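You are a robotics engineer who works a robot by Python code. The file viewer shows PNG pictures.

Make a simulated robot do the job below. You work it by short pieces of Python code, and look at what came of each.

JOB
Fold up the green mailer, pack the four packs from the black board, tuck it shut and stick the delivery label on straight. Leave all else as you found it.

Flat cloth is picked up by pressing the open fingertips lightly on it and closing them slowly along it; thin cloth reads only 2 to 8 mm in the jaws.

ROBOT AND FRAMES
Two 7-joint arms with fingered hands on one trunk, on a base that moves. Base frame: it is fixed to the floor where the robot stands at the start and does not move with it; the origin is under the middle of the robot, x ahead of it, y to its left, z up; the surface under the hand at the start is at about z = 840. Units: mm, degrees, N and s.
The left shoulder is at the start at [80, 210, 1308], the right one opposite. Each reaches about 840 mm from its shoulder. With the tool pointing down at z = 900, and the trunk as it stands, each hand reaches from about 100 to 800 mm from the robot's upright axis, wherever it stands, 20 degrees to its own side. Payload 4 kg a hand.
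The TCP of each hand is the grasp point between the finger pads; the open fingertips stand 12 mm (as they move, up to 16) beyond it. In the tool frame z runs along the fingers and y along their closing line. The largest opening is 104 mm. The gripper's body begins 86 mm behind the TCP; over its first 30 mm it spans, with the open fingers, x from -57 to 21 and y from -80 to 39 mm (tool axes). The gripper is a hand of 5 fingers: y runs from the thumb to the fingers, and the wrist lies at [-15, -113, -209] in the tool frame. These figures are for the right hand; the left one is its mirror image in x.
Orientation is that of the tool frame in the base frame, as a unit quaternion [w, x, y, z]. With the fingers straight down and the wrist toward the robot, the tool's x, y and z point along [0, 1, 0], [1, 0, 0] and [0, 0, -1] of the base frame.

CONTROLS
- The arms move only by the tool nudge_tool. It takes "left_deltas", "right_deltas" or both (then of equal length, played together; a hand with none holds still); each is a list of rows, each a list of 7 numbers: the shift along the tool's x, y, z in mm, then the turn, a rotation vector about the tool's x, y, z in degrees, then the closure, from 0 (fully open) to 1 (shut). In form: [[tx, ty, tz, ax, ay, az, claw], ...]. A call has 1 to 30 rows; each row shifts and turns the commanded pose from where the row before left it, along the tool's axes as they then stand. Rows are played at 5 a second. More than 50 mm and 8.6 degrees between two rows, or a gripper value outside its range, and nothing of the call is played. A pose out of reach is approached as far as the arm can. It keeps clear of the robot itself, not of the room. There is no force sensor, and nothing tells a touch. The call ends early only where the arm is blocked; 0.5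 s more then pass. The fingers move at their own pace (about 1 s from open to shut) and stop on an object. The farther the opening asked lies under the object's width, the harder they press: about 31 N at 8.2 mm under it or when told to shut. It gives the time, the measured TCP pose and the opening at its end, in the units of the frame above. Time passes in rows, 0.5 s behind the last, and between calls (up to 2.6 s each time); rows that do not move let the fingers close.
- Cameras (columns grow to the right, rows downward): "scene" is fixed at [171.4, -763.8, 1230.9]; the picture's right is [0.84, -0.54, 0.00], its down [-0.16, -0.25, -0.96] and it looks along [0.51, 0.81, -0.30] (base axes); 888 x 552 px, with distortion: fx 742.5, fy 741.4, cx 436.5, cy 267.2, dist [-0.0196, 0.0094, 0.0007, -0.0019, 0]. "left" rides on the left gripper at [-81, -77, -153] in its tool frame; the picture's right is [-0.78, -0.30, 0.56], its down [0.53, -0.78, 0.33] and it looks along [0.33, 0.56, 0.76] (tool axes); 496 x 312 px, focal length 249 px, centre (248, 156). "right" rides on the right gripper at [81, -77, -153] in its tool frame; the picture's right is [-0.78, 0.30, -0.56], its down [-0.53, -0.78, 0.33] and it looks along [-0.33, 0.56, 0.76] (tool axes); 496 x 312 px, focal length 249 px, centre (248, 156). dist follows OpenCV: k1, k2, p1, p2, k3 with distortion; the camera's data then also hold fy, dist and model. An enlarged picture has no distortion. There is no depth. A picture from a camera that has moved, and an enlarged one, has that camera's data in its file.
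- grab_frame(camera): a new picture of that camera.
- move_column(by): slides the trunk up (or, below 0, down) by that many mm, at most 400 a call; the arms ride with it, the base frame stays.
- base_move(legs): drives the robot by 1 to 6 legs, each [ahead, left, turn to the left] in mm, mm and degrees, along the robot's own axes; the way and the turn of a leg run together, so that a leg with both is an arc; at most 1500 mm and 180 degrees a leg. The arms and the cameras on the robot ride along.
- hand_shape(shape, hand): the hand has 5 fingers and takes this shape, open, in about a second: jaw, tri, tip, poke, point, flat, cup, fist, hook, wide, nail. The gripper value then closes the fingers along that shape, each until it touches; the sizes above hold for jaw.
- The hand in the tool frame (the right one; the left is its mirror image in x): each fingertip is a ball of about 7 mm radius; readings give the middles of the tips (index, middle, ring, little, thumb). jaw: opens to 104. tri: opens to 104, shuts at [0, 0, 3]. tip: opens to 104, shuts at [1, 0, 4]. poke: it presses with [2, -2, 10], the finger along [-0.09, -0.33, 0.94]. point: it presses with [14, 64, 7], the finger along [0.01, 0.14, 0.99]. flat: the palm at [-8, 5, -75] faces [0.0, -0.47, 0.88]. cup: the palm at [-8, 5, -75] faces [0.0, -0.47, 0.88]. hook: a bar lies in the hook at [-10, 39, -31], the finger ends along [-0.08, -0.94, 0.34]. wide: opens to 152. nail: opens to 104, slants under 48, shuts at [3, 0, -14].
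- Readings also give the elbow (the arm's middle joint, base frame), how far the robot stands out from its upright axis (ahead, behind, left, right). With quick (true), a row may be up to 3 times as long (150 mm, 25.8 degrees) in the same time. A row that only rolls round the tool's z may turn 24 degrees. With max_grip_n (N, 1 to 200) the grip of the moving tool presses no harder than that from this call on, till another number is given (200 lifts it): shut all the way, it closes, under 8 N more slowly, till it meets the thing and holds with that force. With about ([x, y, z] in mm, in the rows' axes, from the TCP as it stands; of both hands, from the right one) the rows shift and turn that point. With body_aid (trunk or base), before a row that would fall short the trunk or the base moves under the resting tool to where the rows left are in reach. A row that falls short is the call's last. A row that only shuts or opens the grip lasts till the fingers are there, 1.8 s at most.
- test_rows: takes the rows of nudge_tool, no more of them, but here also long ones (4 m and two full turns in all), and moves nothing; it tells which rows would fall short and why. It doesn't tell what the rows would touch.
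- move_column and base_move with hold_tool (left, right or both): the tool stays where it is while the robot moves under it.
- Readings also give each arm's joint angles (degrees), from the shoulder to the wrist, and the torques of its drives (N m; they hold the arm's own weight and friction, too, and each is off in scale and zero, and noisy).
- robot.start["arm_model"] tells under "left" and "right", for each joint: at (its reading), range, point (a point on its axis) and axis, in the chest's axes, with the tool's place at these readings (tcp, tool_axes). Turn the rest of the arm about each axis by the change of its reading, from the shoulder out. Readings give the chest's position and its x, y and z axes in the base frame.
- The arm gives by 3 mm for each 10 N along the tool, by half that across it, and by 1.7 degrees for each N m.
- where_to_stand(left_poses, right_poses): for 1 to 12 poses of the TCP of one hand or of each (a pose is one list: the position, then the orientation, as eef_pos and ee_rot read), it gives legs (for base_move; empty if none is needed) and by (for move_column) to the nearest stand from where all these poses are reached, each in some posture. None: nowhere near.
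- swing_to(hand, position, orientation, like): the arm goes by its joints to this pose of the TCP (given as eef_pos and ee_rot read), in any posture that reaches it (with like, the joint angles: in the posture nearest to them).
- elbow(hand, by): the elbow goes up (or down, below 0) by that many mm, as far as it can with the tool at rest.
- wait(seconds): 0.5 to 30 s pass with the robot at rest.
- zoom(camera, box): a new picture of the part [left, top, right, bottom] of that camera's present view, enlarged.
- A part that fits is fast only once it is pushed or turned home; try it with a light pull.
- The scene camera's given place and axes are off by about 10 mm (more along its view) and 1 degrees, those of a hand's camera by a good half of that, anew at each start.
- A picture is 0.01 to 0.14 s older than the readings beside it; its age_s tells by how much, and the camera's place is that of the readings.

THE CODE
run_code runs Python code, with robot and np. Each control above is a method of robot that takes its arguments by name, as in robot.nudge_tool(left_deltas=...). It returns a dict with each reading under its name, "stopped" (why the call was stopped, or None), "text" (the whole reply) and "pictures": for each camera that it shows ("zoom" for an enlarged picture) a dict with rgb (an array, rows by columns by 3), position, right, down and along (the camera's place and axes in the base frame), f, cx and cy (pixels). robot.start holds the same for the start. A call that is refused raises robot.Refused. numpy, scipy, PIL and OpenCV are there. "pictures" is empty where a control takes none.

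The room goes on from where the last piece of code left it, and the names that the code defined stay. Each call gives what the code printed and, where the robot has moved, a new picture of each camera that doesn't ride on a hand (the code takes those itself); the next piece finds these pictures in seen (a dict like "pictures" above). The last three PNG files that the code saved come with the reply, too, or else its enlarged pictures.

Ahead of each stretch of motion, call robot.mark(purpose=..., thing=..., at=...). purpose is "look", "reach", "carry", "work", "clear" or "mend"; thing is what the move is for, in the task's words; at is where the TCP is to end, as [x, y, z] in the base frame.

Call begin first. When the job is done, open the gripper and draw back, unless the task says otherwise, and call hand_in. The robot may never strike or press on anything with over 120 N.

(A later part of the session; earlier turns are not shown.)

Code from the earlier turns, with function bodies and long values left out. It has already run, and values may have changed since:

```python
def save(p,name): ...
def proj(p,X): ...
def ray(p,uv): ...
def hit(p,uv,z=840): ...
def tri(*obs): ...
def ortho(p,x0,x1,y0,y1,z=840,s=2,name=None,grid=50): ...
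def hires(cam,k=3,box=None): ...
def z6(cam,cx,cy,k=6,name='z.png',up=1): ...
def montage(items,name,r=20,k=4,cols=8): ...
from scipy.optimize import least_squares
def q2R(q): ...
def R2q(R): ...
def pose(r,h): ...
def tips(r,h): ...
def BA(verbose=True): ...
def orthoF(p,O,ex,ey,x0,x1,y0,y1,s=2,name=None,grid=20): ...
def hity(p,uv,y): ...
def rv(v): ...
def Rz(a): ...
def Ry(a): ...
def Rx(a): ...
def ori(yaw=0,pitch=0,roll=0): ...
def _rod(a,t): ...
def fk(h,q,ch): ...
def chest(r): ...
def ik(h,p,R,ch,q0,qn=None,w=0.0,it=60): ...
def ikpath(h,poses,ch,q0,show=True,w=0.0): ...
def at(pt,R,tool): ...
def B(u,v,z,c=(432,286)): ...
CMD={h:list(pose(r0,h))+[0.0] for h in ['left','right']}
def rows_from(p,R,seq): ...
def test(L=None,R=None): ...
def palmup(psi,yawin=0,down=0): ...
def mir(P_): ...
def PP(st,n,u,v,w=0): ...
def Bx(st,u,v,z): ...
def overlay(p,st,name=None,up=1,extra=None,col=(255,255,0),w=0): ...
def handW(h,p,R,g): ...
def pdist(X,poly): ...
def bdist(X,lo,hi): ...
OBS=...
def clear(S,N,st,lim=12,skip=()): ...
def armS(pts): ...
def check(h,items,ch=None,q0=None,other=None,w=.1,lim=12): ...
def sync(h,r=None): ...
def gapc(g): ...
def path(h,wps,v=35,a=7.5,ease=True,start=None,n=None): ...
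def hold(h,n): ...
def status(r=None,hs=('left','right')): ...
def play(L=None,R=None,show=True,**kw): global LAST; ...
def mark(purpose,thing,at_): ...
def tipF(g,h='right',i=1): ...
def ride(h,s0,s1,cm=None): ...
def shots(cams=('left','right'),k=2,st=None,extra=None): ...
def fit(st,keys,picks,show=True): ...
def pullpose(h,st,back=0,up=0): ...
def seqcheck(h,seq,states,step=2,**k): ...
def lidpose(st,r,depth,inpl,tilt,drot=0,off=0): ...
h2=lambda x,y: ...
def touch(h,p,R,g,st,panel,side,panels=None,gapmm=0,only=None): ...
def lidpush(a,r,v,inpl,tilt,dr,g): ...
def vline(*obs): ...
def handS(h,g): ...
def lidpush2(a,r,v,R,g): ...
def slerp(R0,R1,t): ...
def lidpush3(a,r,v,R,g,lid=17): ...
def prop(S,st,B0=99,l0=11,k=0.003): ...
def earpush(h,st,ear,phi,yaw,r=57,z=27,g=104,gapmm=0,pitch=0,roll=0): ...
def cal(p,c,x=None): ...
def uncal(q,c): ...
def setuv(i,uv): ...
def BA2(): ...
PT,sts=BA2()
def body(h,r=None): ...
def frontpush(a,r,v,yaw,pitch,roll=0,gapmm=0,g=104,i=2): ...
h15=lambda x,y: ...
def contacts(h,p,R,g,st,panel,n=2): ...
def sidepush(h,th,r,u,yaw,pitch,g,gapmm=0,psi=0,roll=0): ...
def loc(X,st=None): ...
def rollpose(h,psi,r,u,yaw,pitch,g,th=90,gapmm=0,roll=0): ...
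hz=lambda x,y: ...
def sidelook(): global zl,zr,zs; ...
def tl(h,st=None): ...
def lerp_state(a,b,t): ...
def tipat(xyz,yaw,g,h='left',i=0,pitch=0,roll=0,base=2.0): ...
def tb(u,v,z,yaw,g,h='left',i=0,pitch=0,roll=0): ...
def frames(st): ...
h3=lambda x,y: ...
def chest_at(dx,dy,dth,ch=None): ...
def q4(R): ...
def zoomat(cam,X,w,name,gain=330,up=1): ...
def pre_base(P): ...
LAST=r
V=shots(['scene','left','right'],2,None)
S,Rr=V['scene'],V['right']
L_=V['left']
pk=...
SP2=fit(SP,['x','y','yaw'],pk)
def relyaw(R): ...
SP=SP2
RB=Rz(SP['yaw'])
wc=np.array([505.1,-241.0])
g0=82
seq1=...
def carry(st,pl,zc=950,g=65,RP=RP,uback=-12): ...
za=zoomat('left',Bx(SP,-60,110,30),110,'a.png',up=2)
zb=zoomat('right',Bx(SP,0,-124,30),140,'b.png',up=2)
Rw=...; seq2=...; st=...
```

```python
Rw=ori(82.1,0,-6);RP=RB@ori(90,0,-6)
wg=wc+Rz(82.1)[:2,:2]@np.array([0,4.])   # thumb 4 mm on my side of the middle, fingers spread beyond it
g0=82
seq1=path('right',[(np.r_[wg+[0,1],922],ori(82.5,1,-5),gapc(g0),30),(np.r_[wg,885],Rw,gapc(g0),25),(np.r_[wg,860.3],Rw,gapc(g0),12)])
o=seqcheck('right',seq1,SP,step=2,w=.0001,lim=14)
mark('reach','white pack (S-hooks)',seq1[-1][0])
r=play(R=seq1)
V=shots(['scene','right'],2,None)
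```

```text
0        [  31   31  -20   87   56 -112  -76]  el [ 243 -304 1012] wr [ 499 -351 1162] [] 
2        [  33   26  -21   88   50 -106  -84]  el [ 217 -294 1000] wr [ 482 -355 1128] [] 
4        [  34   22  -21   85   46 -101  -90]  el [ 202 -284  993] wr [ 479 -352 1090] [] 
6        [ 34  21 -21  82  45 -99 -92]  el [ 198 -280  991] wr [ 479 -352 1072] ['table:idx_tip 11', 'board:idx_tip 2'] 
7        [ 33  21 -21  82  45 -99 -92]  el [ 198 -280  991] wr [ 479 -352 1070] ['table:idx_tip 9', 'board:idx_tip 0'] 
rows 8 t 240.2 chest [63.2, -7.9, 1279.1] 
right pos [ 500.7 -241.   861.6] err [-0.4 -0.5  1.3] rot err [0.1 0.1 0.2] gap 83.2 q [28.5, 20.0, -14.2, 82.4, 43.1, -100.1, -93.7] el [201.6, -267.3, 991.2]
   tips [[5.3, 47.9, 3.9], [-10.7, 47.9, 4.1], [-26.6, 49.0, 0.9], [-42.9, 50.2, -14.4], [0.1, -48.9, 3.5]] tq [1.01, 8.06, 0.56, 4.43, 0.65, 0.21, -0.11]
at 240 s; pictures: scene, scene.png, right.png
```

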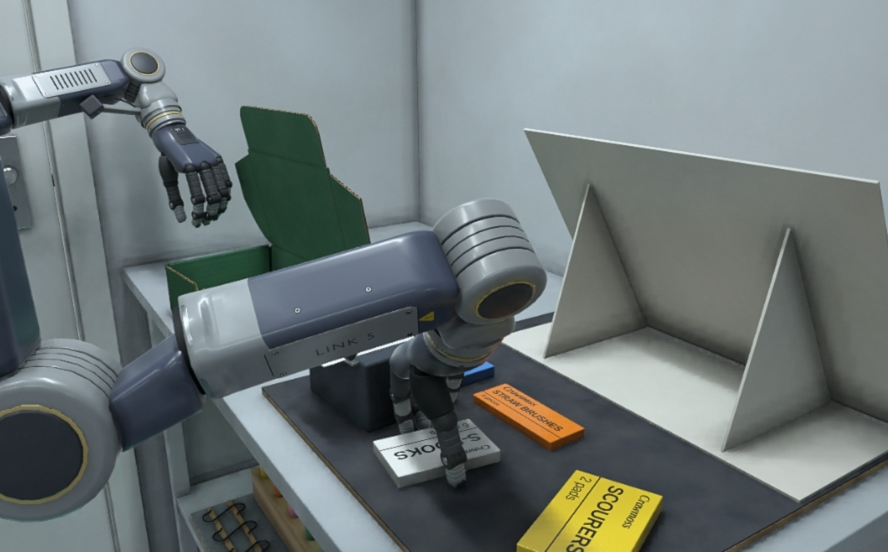

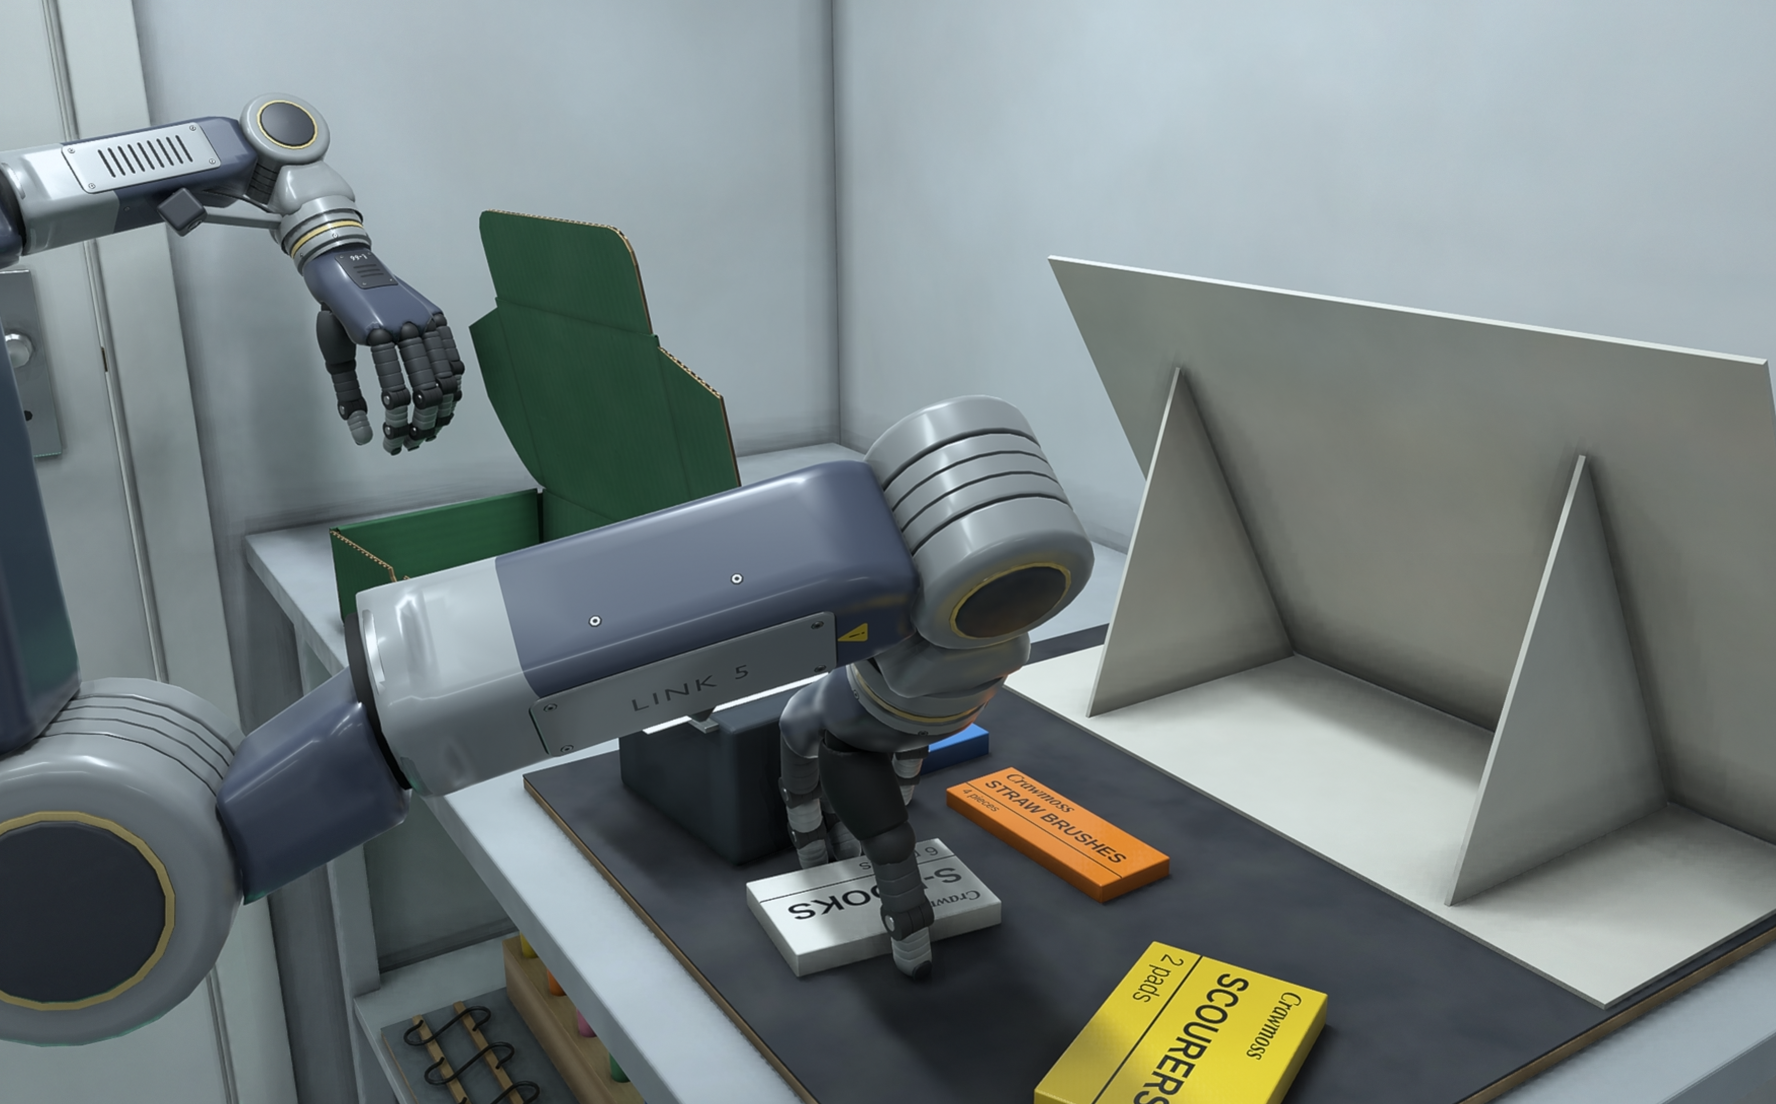

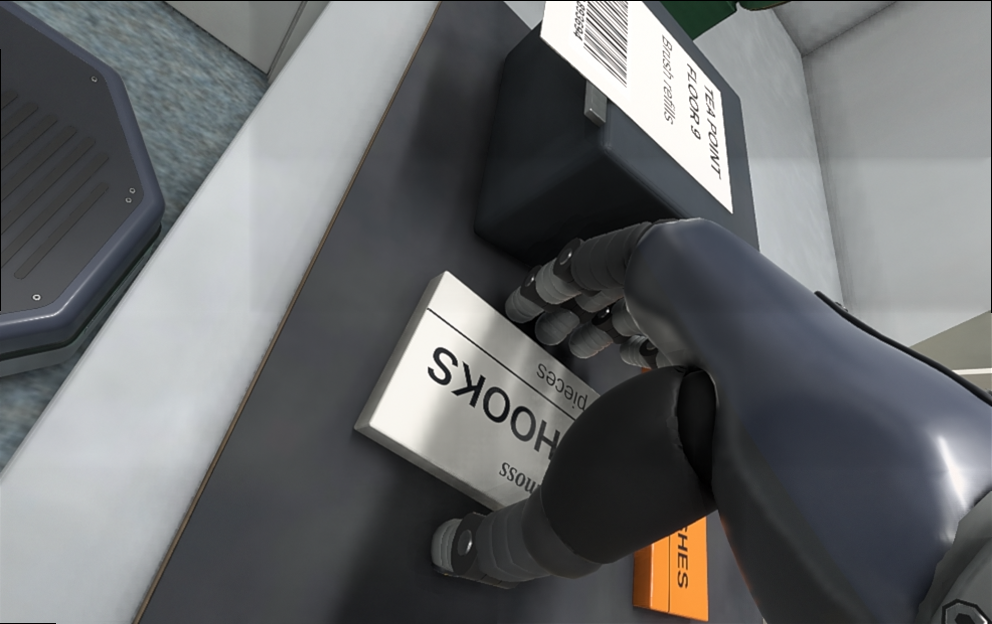

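```python
p0=CMD['right'][0]
mark('reach','white pack (S-hooks)',p0)
r=play(R=[(p0+[0,0,-0.4],Rw,gapc(68)),(p0+[0,0,-0.4],Rw,gapc(55)),(p0+[0,0,-0.4],Rw,gapc(55))],max_grip_n=12)
V=shots(['right'],2,None)
```

```text
rows 3 t 241.9 chest [62.7, -7.2, 1278.2] 
right pos [ 502.2 -238.8  862.3] err [1.1 1.7 2.4] rot err [0.3 0.  0.2] gap 60.5 q [28.5, 20.0, -14.1, 82.3, 43.4, -100.1, -93.8] el [198.3, -269.4, 990.2]
   tips [[6.3, 40.6, 4.1], [-11.6, 39.0, 3.7], [-28.5, 39.2, 1.0], [-42.9, 33.6, -11.9], [0.7, -34.9, 2.8]] tq [1.71, 7.5, 0.71, 4.48, -0.17, -0.02, -0.12]
at 242 s; pictures: scene, right.png
```

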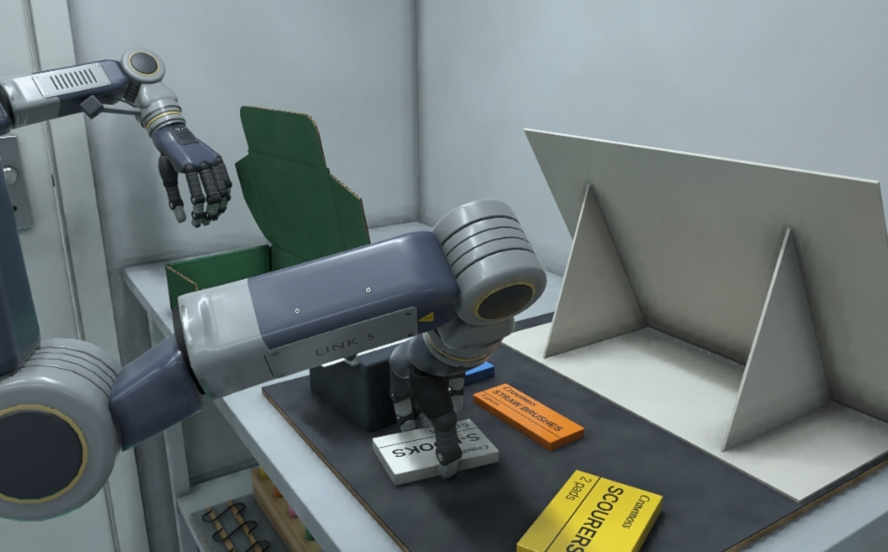

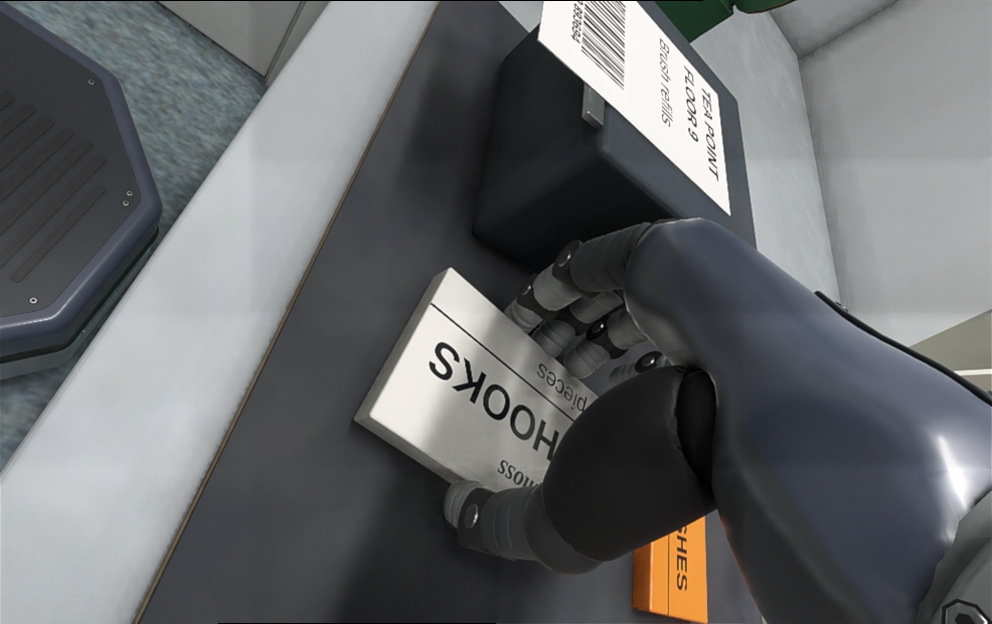

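```python
V=shots(['scene','right'],2,None)
za=zoomat('scene',np.array([500,-255,860.]),148,'a.png',gain=255)
zb=zoomat('right',np.array([490,-255,860.]),160,'b.png',gain=255,up=2)
r=robot.grab_frame(camera='right');print(r['text'][:1500])
```

```text
taken
at 242 s; pictures: right.png, a.png, b.png
```

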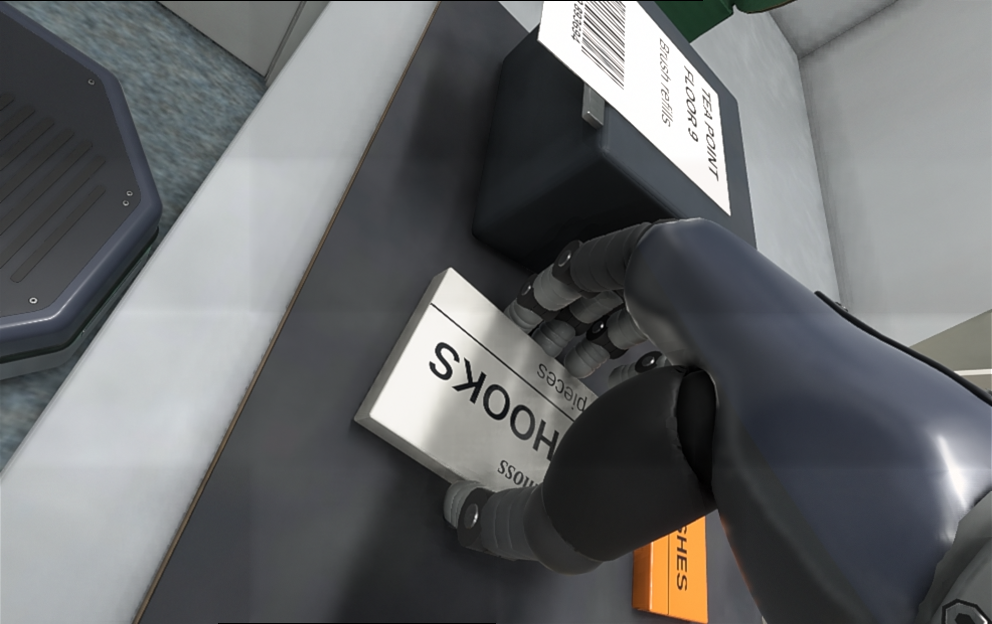

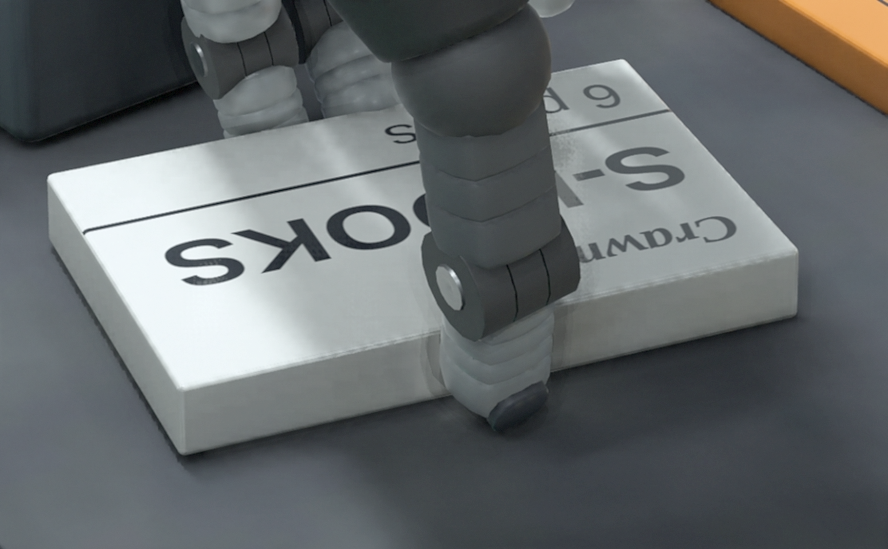

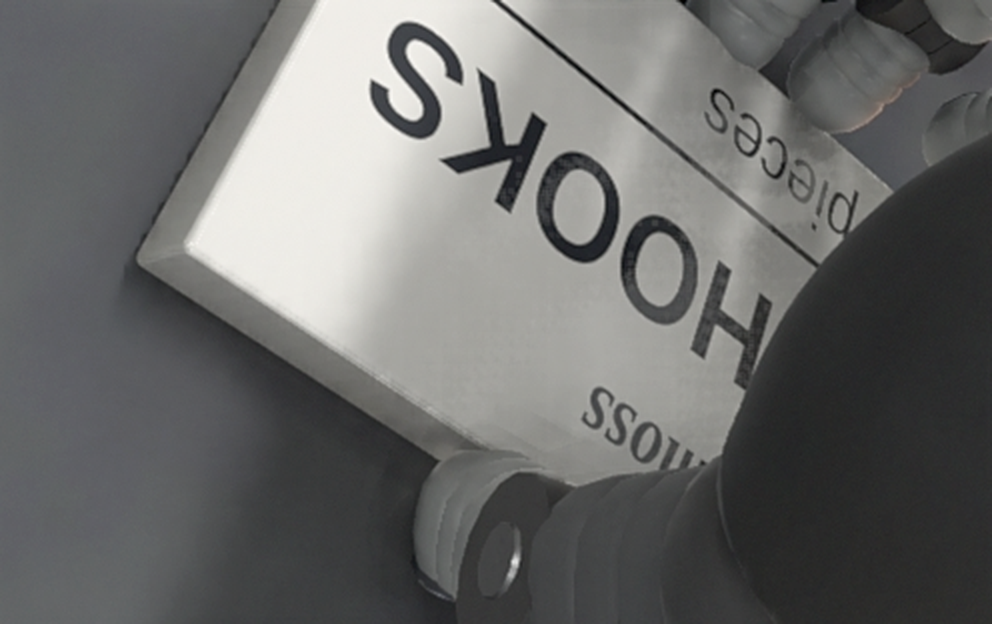

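```python
p0=CMD['right'][0];c=CMD['right'][2]
mark('carry','white pack (S-hooks)',Bx(SP,-10,-54,15))
r=play(R=[(p0+[0,0,5],Rw,c),(p0+[0,0,14],Rw,c),(p0+[0,0,27],Rw,c),(p0+[0,1,38],Rw,c)])
V=shots(['scene','right'],2,None)
za=zoomat('scene',np.array([500,-255,890.]),200,'a.png',gain=255)
```

```text
rows 4 t 243.1 chest [62.3, -8.3, 1279.0] 
right pos [ 500.5 -238.9  897.7] err [-0.6  0.6 -0.2] rot err [0.1 0.  0.2] gap 58.8 q [28.0, 22.0, -13.7, 87.3, 44.4, -105.0, -88.9] el [209.6, -275.0, 994.7]
   tips [[6.7, 39.4, 3.0], [-11.0, 38.7, 4.1], [-27.8, 38.0, -0.5], [-42.9, 33.6, -11.9], [0.7, -36.5, 3.4]] tq [0.67, 8.28, 0.53, 4.99, 0.9, 0.09, -0.03]
at 243 s; pictures: scene, scene.png, right.png, a.png
```

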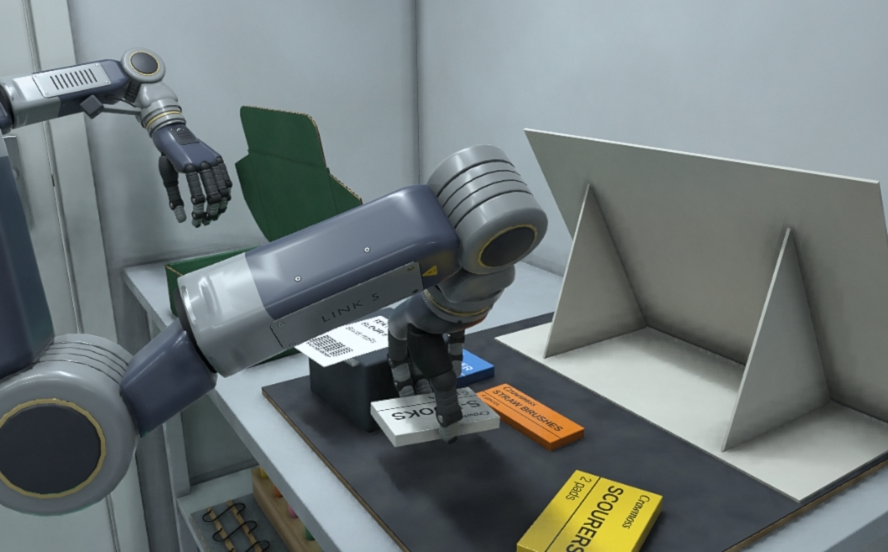

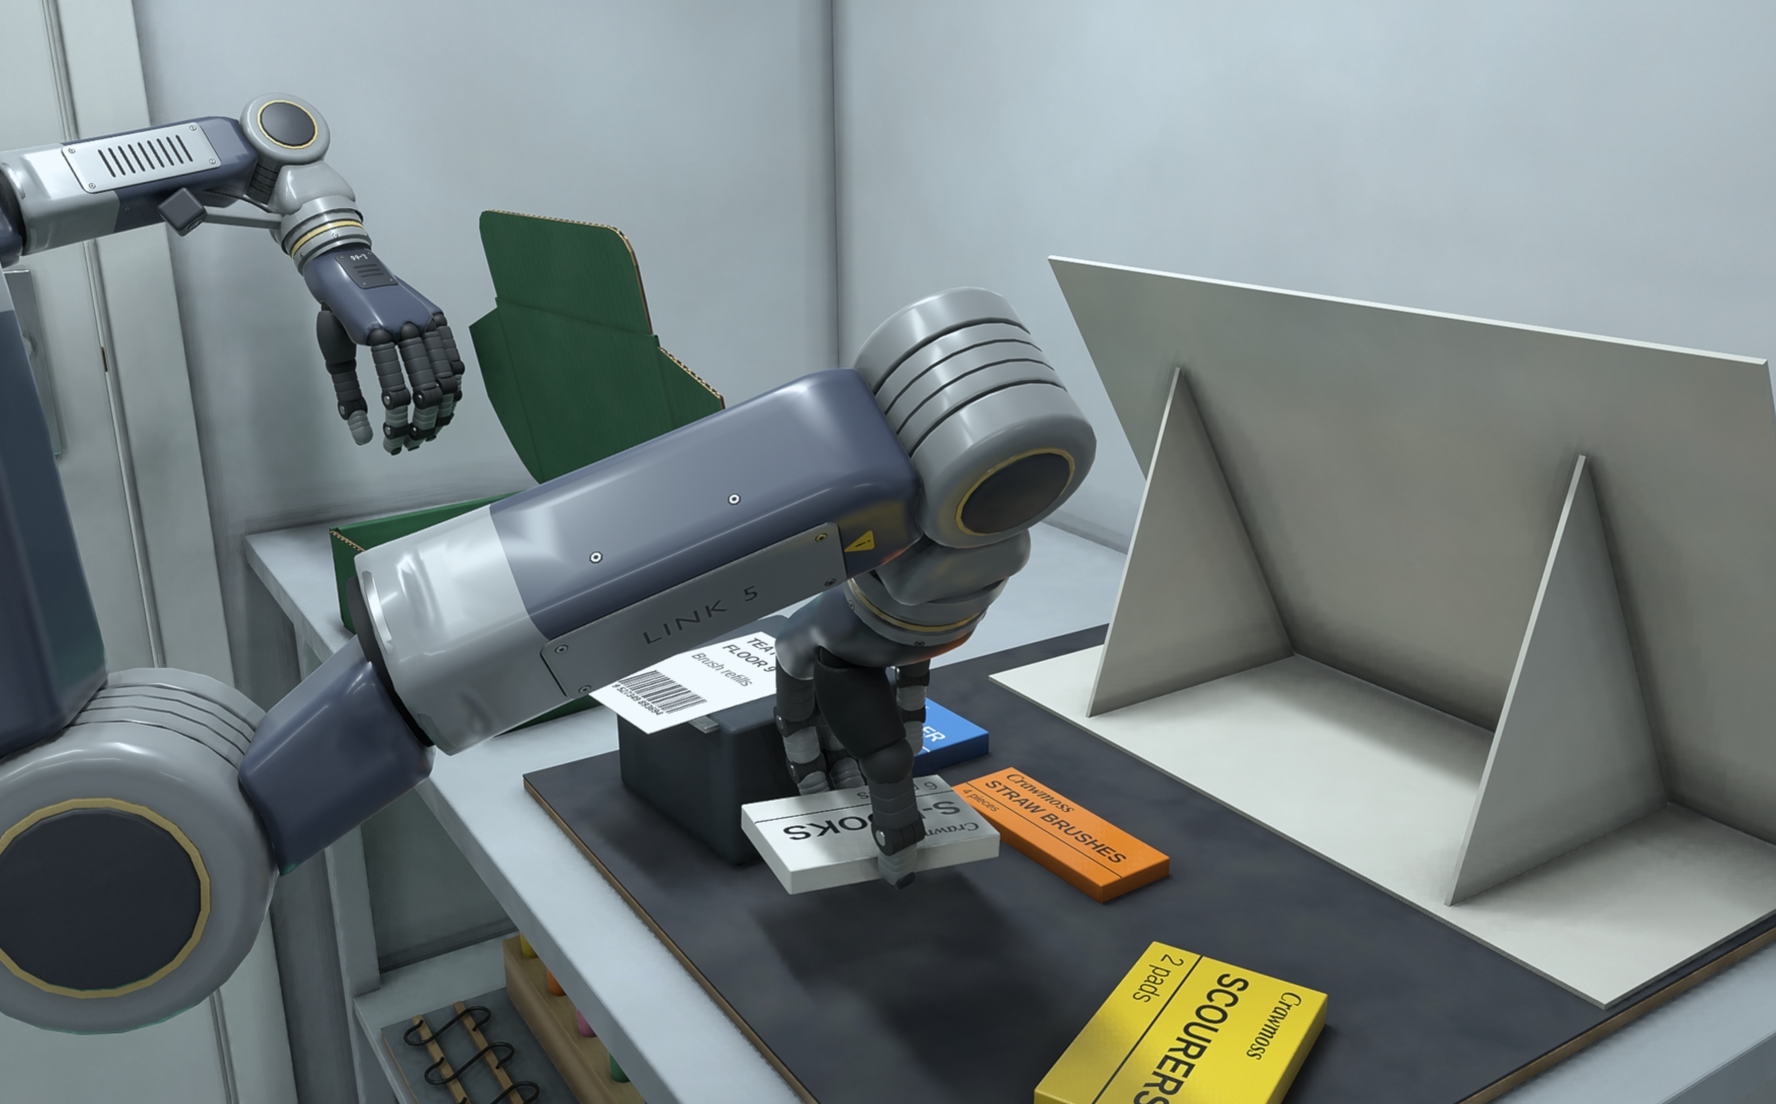

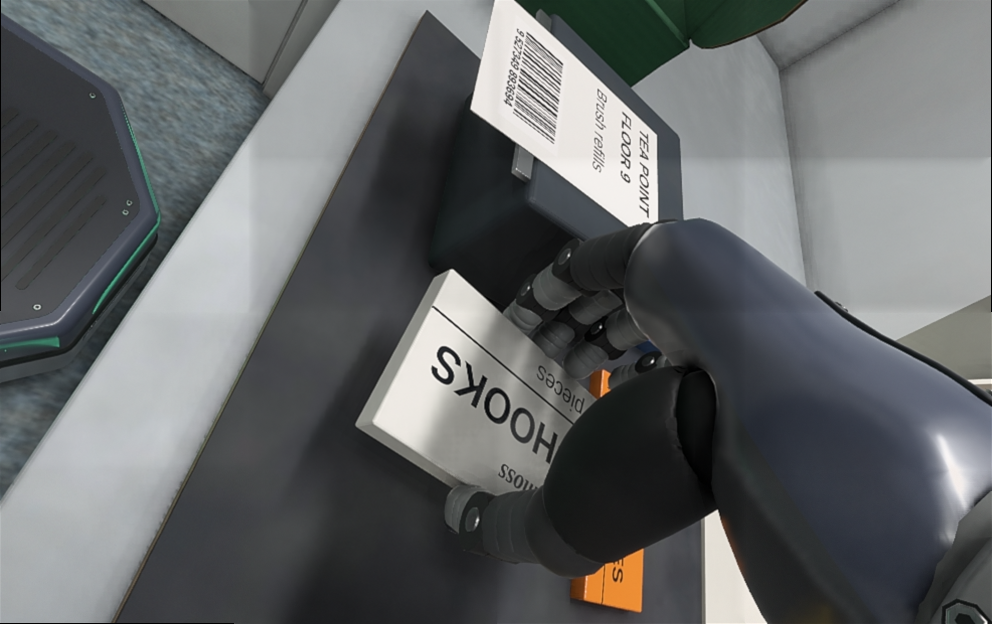

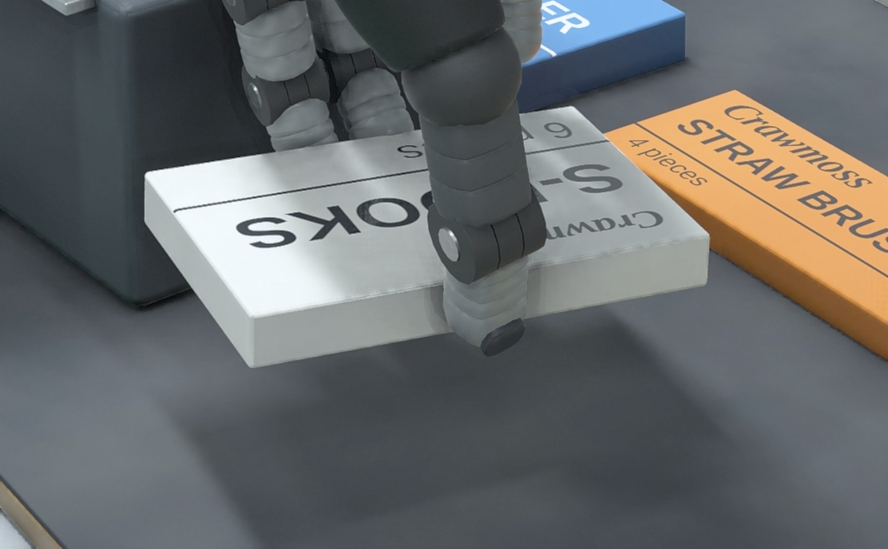

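```python
def fitpack(dims,picks,x0):
    "picks: ((sx,sy,sz),pic,uv) signs of the corner; x0: centre(3)+rotvec(3 deg)"
    def pose_(x): return x[:3],Rz(x[5])@Ry(x[4])@Rx(x[3])
    def res(x):
        c,R=pose_(x);o=[]
        for s,p,uv in picks:
            X=c+R@(np.array(s)*np.array(dims)/2)
            o+=list((proj(p,X)-uv)*np.linalg.norm(X-p['position'])/p['f'])
        return np.r_[o,0.02*(x-x0)]
    x0=np.array(x0,float);s=least_squares(res,x0)
    print('pack',s.x.round(1),'res',np.linalg.norm(s.fun[:2*len(picks)].reshape(-1,2),axis=1).round(1))
    return pose_(s.x)
cw,Rpk=fitpack((100,65,12),[((-1,1,1),za,(146,173)),((-1,-1,1),za,(252,317)),((1,-1,1),za,(709,234)),((1,1,1),za,(573,106)),((-1,-1,-1),za,(253,368)),((1,-1,-1),za,(708,284)),((-1,1,1),V['right'],(450,269)),((-1,-1,1),V['right'],(368,420))],[505,-240,890,0,0,-8])
p,R=pose(LAST,'right');print('in hand',(R.T@(cw-p)).round(1),'world off',(cw-p).round(1))
```

```text
pack [ 5.047e+02 -2.390e+02  8.916e+02 -7.000e-01  2.500e+00 -9.300e+00] res [0.5 0.5 0.4 0.2 1.  0.3 0.4 1.2]
in hand [-3.5  0.4  6.5] world off [ 4.2 -0.1 -6.1]
at 243 s; pictures: none, as the robot has not moved
```

```python
def place_pose(cpk,Rpk,target,yawpk):
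    p,R=pose(LAST,'right');off=R.T@(cpk-p);Rin=R.T@Rpk
    Rn=RB@Rz(yawpk)@Rin.T
    return target-Rn@off,Rn
pe,RP=place_pose(cw,Rpk,Bx(SP,-4,-53,1.5+6+0.6),0)
print(pe,loc(pe))
st=CMD['right'];p0=st[0];c=st[2];zc=958;lp=loc(pe)
a=Bx(SP,lp[0]-6,-135,zc-841.5);b=Bx(SP,lp[0]-2,lp[1]-6,zc-841.5-10)
seq2=path('right',[(np.r_[p0[:2]+[-2,8],zc-10],Rw,c,28),(np.r_[p0[:2]+[-5,60],zc],Rw,c,36),(a,RP,c,42),(b,RP,c,32),(pe+[0,0,25],RP,c,25),(pe,RP,c,9)])
o=seqcheck('right',seq2,SP,step=2,w=.0001,lim=16)
mark('carry','white pack (S-hooks)',pe)
r=play(R=seq2)
V=shots(['scene','left','right'],2,None)
```

```text
[489.14994582 138.62965158 855.49730796] [ -8.4432223  -53.6304254   13.99730796]
0        [  27   23  -13   88   45 -106  -87]  el [ 215 -277  996] wr [ 478 -351 1120] [] 
2        [  26   26  -13   93   47 -111  -81]  el [ 228 -280 1001] wr [ 476 -339 1160] [] 
4        [  17   24  -16   98   45 -106  -70]  el [ 226 -262  997] wr [ 474 -263 1167] [] 
6        [   7   26  -21   96   45 -100  -65]  el [ 241 -248 1001] wr [ 483 -181 1167] [] 
8        [ -4  31 -24  89  45 -93 -62]  el [ 268 -228 1013] wr [ 492  -99 1166] [] 
10       [-14  36 -27  81  44 -86 -56]  el [ 291 -199 1026] wr [ 492  -23 1164] [] 
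12       [-19  38 -27  75  43 -80 -54]  el [ 296 -182 1032] wr [ 489   17 1148] [] 
14       [-20  35 -28  68  43 -72 -60]  el [ 282 -184 1023] wr [ 490   21 1092] [] 
16       [-21  34 -27  65  43 -69 -62]  el [ 276 -184 1020] wr [ 490   21 1069] ['base:idx_tip 7', 'Rs:thb 16', 'Ri:thb 14', 'table:idx_tip 10'] 
18       [-21  33 -27  65  43 -68 -63]  el [ 275 -184 1019] wr [ 490   21 1063] ['base:idx_tip 1', 'Rs:thb 15', 'Ri:thb 14', 'table:idx_tip 4'] 
rows 19 t 247.0 chest [63.9, -7.1, 1280.5] 
right pos [489.2 137.7 855.9] err [ 0.1 -0.9  0.4] rot err [-0.1  0.3 -0.1] gap 58.8 q [-19.7, 33.3, -29.2, 65.4, 43.5, -67.8, -62.0] el [277.3, -186.0, 1018.7]
   tips [[6.7, 39.4, 3.0], [-11.0, 38.7, 4.1], [-26.8, 36.9, -0.1], [-42.9, 33.6, -11.9], [0.7, -36.5, 3.4]] tq [0.92, 10.68, 1.39, 6.14, 0.58, 0.46, -0.01]
at 247 s; pictures: scene, scene.png, left.png, right.png
```

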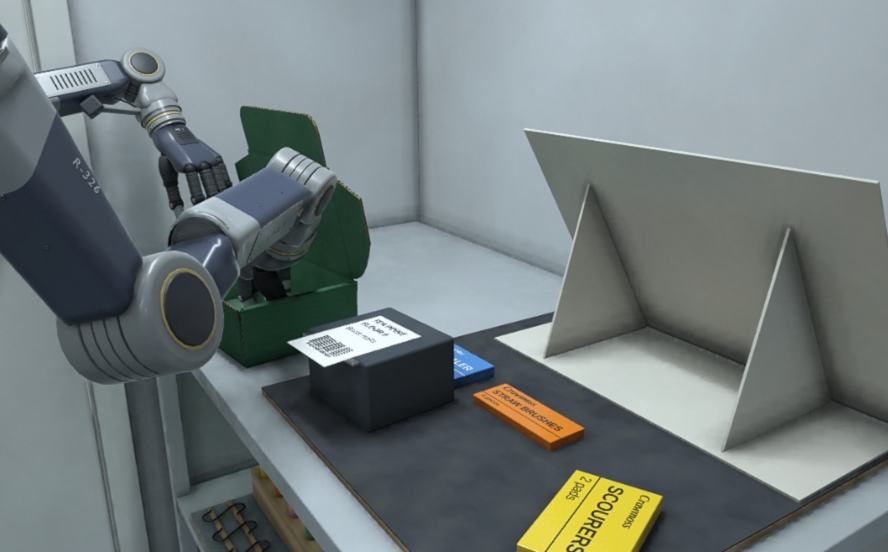

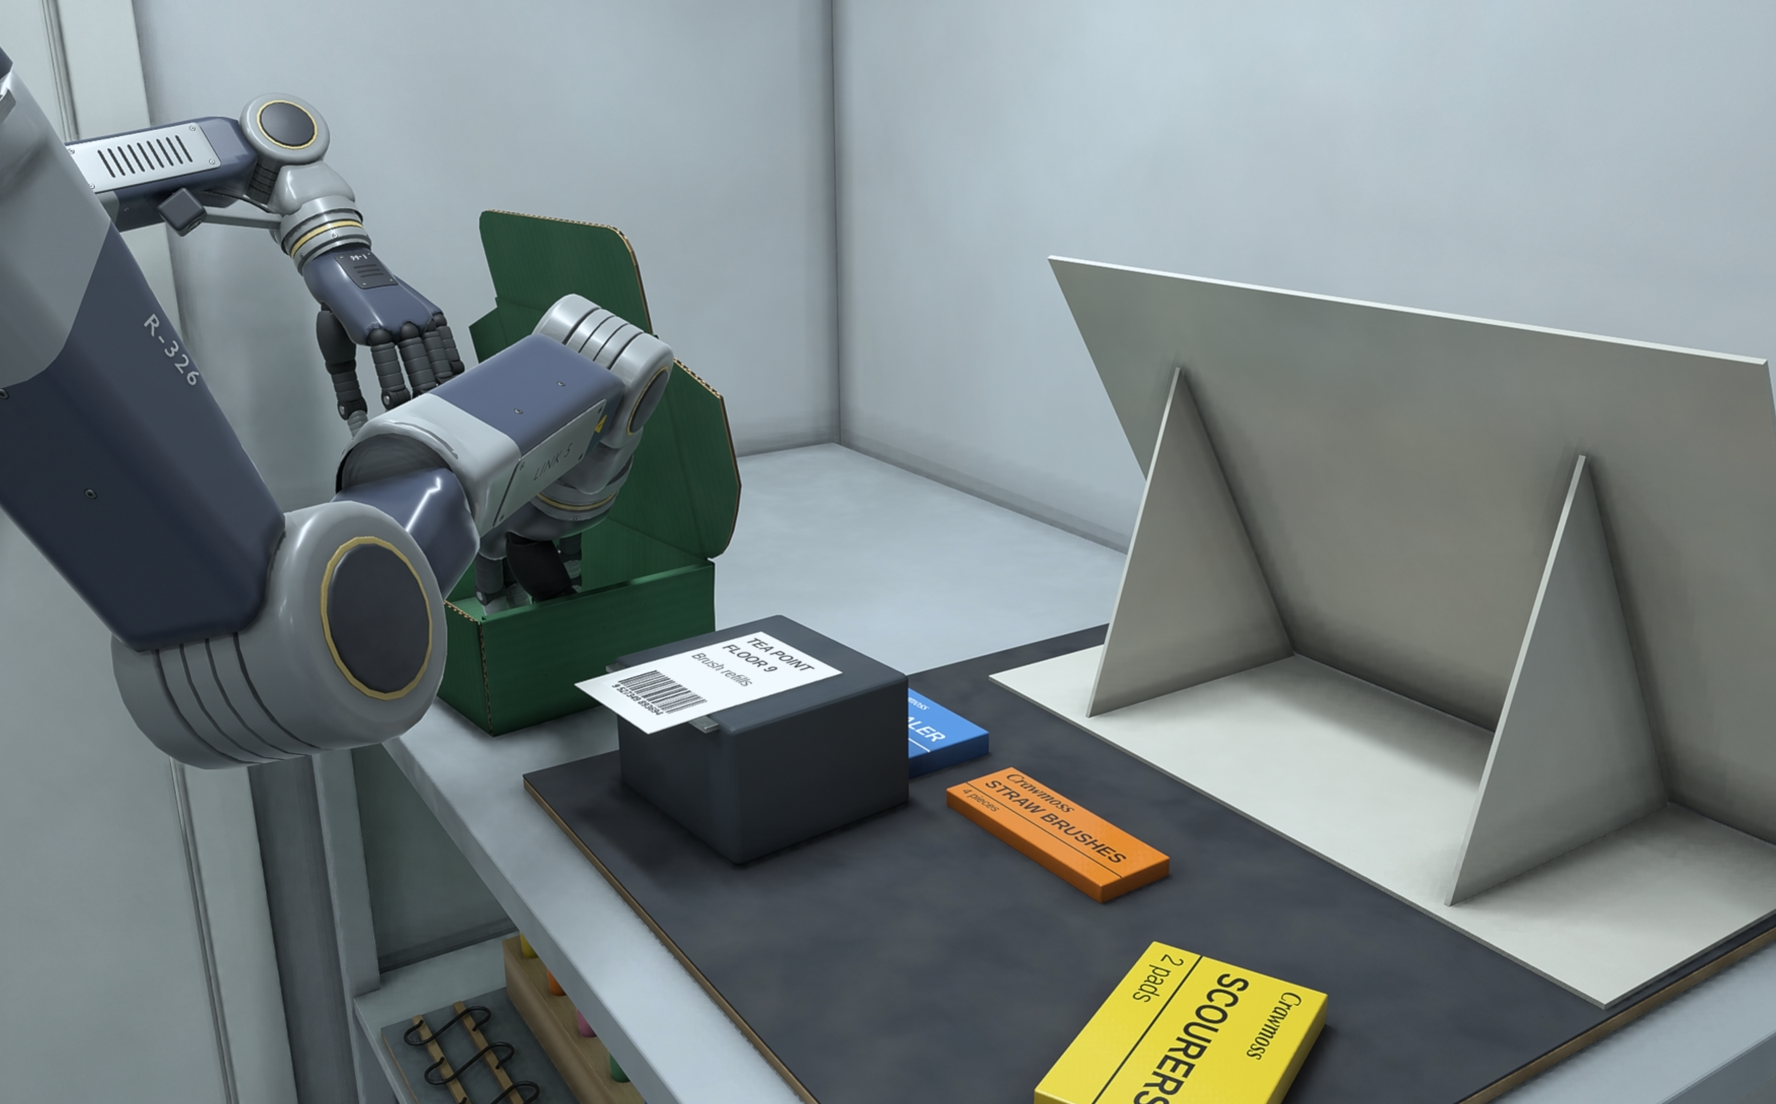

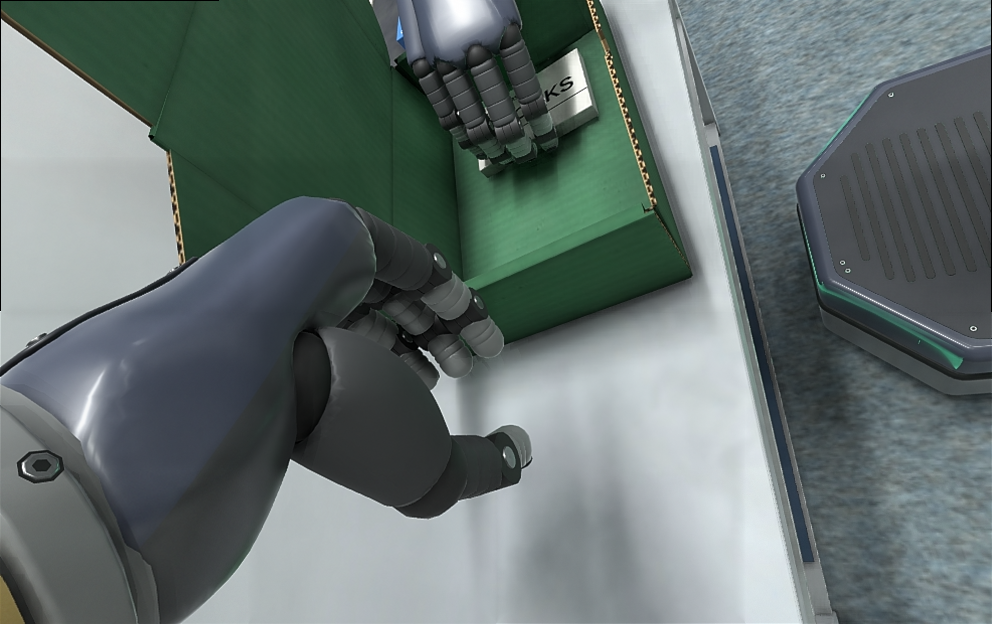

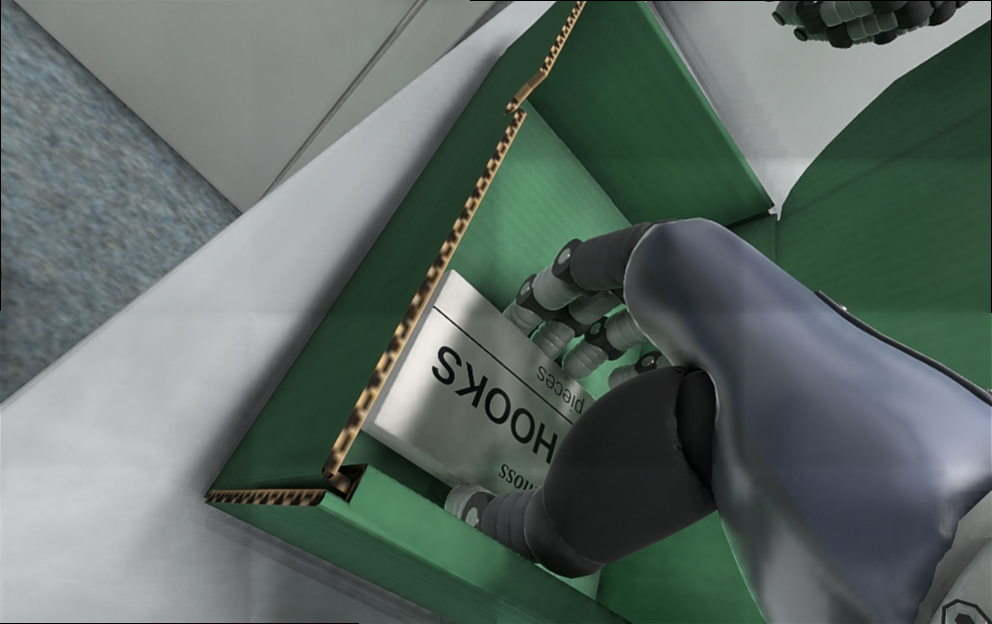

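```python
S=V['scene']
zy=z6('scene',590,500,4,'a.png');zy=cal(zy,'S')
zo=z6('scene',500,390,4,'b.png');zo=cal(zo,'S')
for uv in [(1155,942),(1327,994),(1035,1092)]: print(hit(S,uv,860).round(1))
for uv in [(1011,768),(947,788),(1102,885),(1169,857)]: print(hit(S,uv,858).round(1))
```

```text
[ 586.3 -341.4  860. ]
[ 618.6 -408.1  860. ]
[ 481.2 -391.2  860. ]
[ 639.7 -169.3  858. ]
[ 597.  -169.5  858. ]
[ 600.6 -290.1  858. ]
[ 644.5 -288.   858. ]
at 247 s; pictures: a.png, b.png
```

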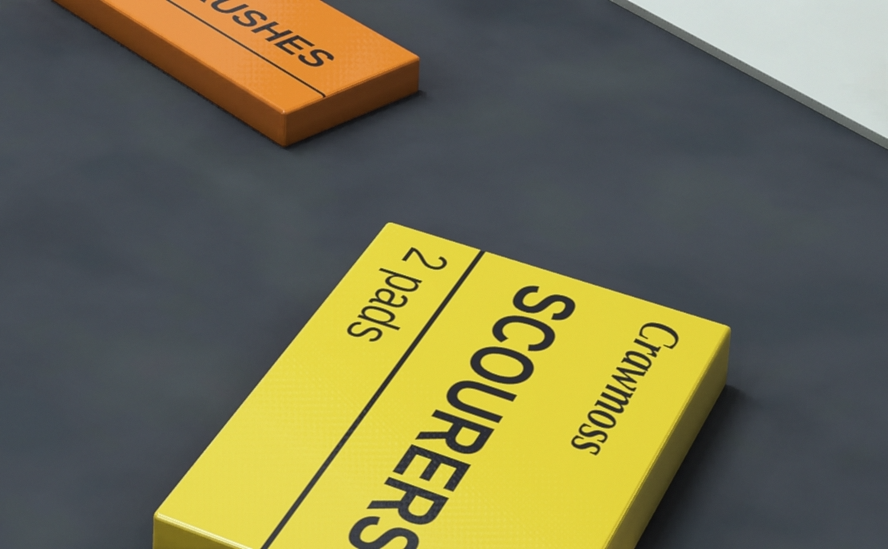

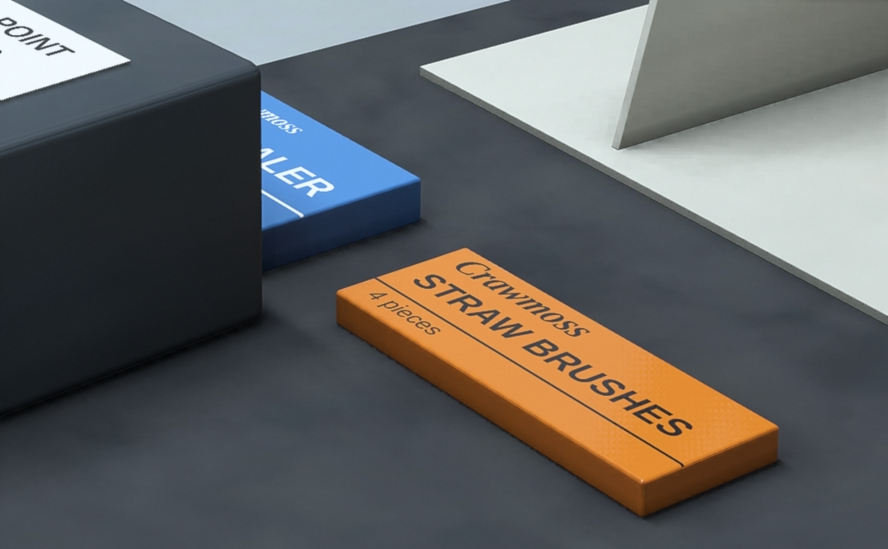

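```python
def fitflat(picks,x0,zb=848):
    "x: cx,cy,yaw,L,W,H"
    def res(x):
        o=[]
        for s,p,uv in picks:
            X=np.r_[x[:2],zb+x[5]/2]+Rz(x[2])@(np.array(s)*x[3:]/2)
            o+=list((proj(p,X)-uv)*np.linalg.norm(X-p['position'])/p['f'])
        return np.r_[o,0.02*(x-x0)]
    x0=np.array(x0,float);s=least_squares(res,x0)
    print('flat',s.x.round(1).tolist(),'res',np.linalg.norm(s.fun[:2*len(picks)].reshape(-1,2),axis=1).round(1));return s.x
YE=fitflat([((1,1,1),zy,(388,221)),((1,-1,1),zy,(731,325)),((1,-1,-1),zy,(726,390)),((-1,1,1),zy,(154,516))],[550,-397,25,113,75,12])
OR=fitflat([((1,1,1),zo,(336,291)),((1,-1,1),zo,(466,247)),((-1,1,1),zo,(643,483)),((-1,1,-1),zo,(642,518)),((-1,-1,1),zo,(779,426)),((-1,-1,-1),zo,(778,460)),((1,1,-1),zo,(337,325))],[620,-229,91,120,42,10])
print(hit(zo,(420,177),862),hit(zo,(421,219),848),hit(zo,(262,315),848),hit(zo,(260,66),924))
Ry_=ori(YE[2]+90,0,-6)
yg=YE[:2]+Rz(YE[2])[:2,:2]@np.array([-4.,0])
st=CMD['right'];p0=st[0];g1=74;g2=93
def leave(st,g1,zc=955):
    p0,R0,_=st;lp=loc(p0)
    return [(p0+[0,0,14],R0,gapc(g1),10),(Bx(SP,lp[0]-2,lp[1]-4,zc-841.5-14),R0,gapc(g1),32),(Bx(SP,lp[0]-6,-140,zc-841.5-2),R0,gapc(g1),40)]
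rel=[(p0,st[1],gapc(66)),(p0,st[1],gapc(g1))]
wp=leave(st,g1,950)+[(np.array([515,-200,950.]),ori(104,2,-7),gapc(85),46),(np.r_[yg+[-4,30],925],ori(113,1,-6),gapc(g2),42),(np.r_[yg,895],Ry_,gapc(g2),25)]
seq3=path('right',wp,start=list(rel[-1]))
o=seqcheck('right',seq3+[(np.r_[yg,860],Ry_,gapc(g2))],SP,step=2,w=.0001,lim=16)
print(robot.test_rows(right_deltas=rows_from(st[0],st[1],rel+seq3+[(np.r_[yg,860],Ry_,gapc(g2))]))['text'])
```

```text
flat [546.8, -402.9, 25.6, 115.2, 74.6, 15.5] res [0.1 0.1 0.1 0. ]
flat [620.7, -229.1, 92.1, 119.7, 44.8, 9.7] res [0.2 0.3 0.4 0.1 0.2 0.3 0.3]
[ 652.3612035  -131.75148301  862.        ] [ 653.68270411 -130.7303425   848.        ] [ 582.44805388 -154.75574512  848.        ] [ 577.81604858 -161.34225489  924.        ]
0        [-20  33 -29  65  43 -68 -62]  el [ 277 -186 1020] wr [ 490   21 1064] ['base:idx_tip 3', 'FR:th_tip 13', 'BR:th_tip 16', 'Ro:th_tip 16', 'Rs:thb 13', 'Ri:th_tip 10', 'table:idx_tip 6'] 
2        [-20  34 -29  69  43 -72 -59]  el [ 282 -185 1024] wr [ 490   21 1092] ['FR:th_tip 12', 'Ro:th_tip 15', 'Rs:th 12', 'Ri:th_tip 9'] 
4        [-18  37 -28  76  43 -80 -55]  el [ 294 -185 1031] wr [ 489   12 1147] ['Rs:th_tip 14', 'Ri:th_tip 14'] 
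6        [ -8  32 -25  86  45 -90 -62]  el [ 273 -218 1016] wr [ 495  -71 1156] [] 
8        [  3  29 -22  89  48 -99 -73]  el [ 257 -242 1009] wr [ 505 -156 1156] ['disp:th_tip 13'] 
10       [  14   30  -18   87   52 -108  -85]  el [ 257 -265 1011] wr [ 520 -246 1156] ['disp:th_tip 14'] 
12       [  29   36  -25   79   58 -113  -95]  el [ 265 -313 1028] wr [ 537 -330 1155] ['disp:idx_tip 15'] 
14       [  41   47  -37   64   66 -113 -108]  el [ 273 -372 1063] wr [ 558 -413 1149] [] 
16       [  42   55  -39   46   66 -113 -124]  el [ 290 -398 1097] wr [ 577 -479 1135] [] 
18       [  41   59  -40   34   64 -110 -135]  el [ 303 -402 1114] wr [ 585 -507 1111] [] 
20       [  38   59  -40   24   62 -104 -142]  el [ 312 -394 1115] wr [ 586 -510 1070] ['table:idx_tip 9', 'board:idx_tip 0'] 
every row is in reach
right fingertips at the last pose, as now bent (base frame): [[521.0, -371.0, 856.0], [537.0, -365.0, 857.0], [551.0, -359.0, 863.0], [566.0, -356.0, 876.0], [559.0, -437.0, 857.0]]
at 247 s; pictures: scene
```

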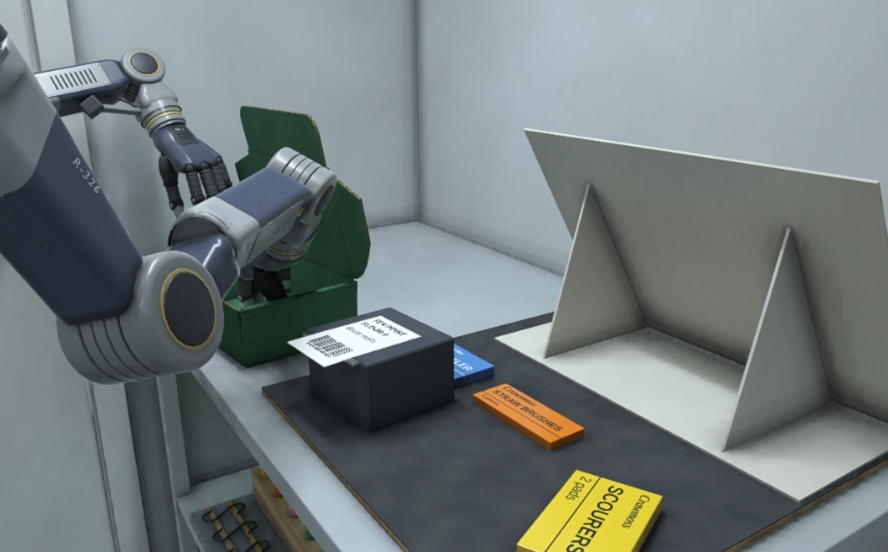

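```python
Ry_=ori(YE[2]+90,0,-9)
wp=leave(st,g1,950)+[(np.array([515,-200,952.]),ori(102,3,-9),gapc(85),46),(np.r_[yg+[-6,34],925],ori(112,2,-9),gapc(g2),42),(np.r_[yg,893],Ry_,gapc(g2),25)]
seq3=path('right',wp,start=list(rel[-1]))
mark('clear','white pack (S-hooks)',seq3[5][0])
r=play(R=rel+seq3[:6],show=False)
mark('reach','yellow pack (scourers)',np.r_[yg,861])
r=play(R=seq3[6:])
V=shots(['scene','left','right'],2,None)
```

```text
rows 14 t 253.5 chest [63.8, -9.5, 1278.1] 
right pos [ 543.6 -405.2  891. ] err [ 0.4 -0.6 -2. ] rot err [ 0.2 -0.1  0.2] gap 94.1 q [44.7, 59.0, -48.4, 35.8, 71.6, -106.7, -136.9] el [289.5, -415.5, 1109.0]
   tips [[5.8, 53.4, 3.6], [-11.0, 53.8, 4.1], [-28.0, 54.5, 0.8], [-41.5, 51.7, -15.9], [-0.1, -53.9, 2.8]] tq [1.2, 14.0, 1.99, 4.06, 0.69, -0.64, -0.01]
at 254 s; pictures: scene, scene.png, left.png, right.png
```

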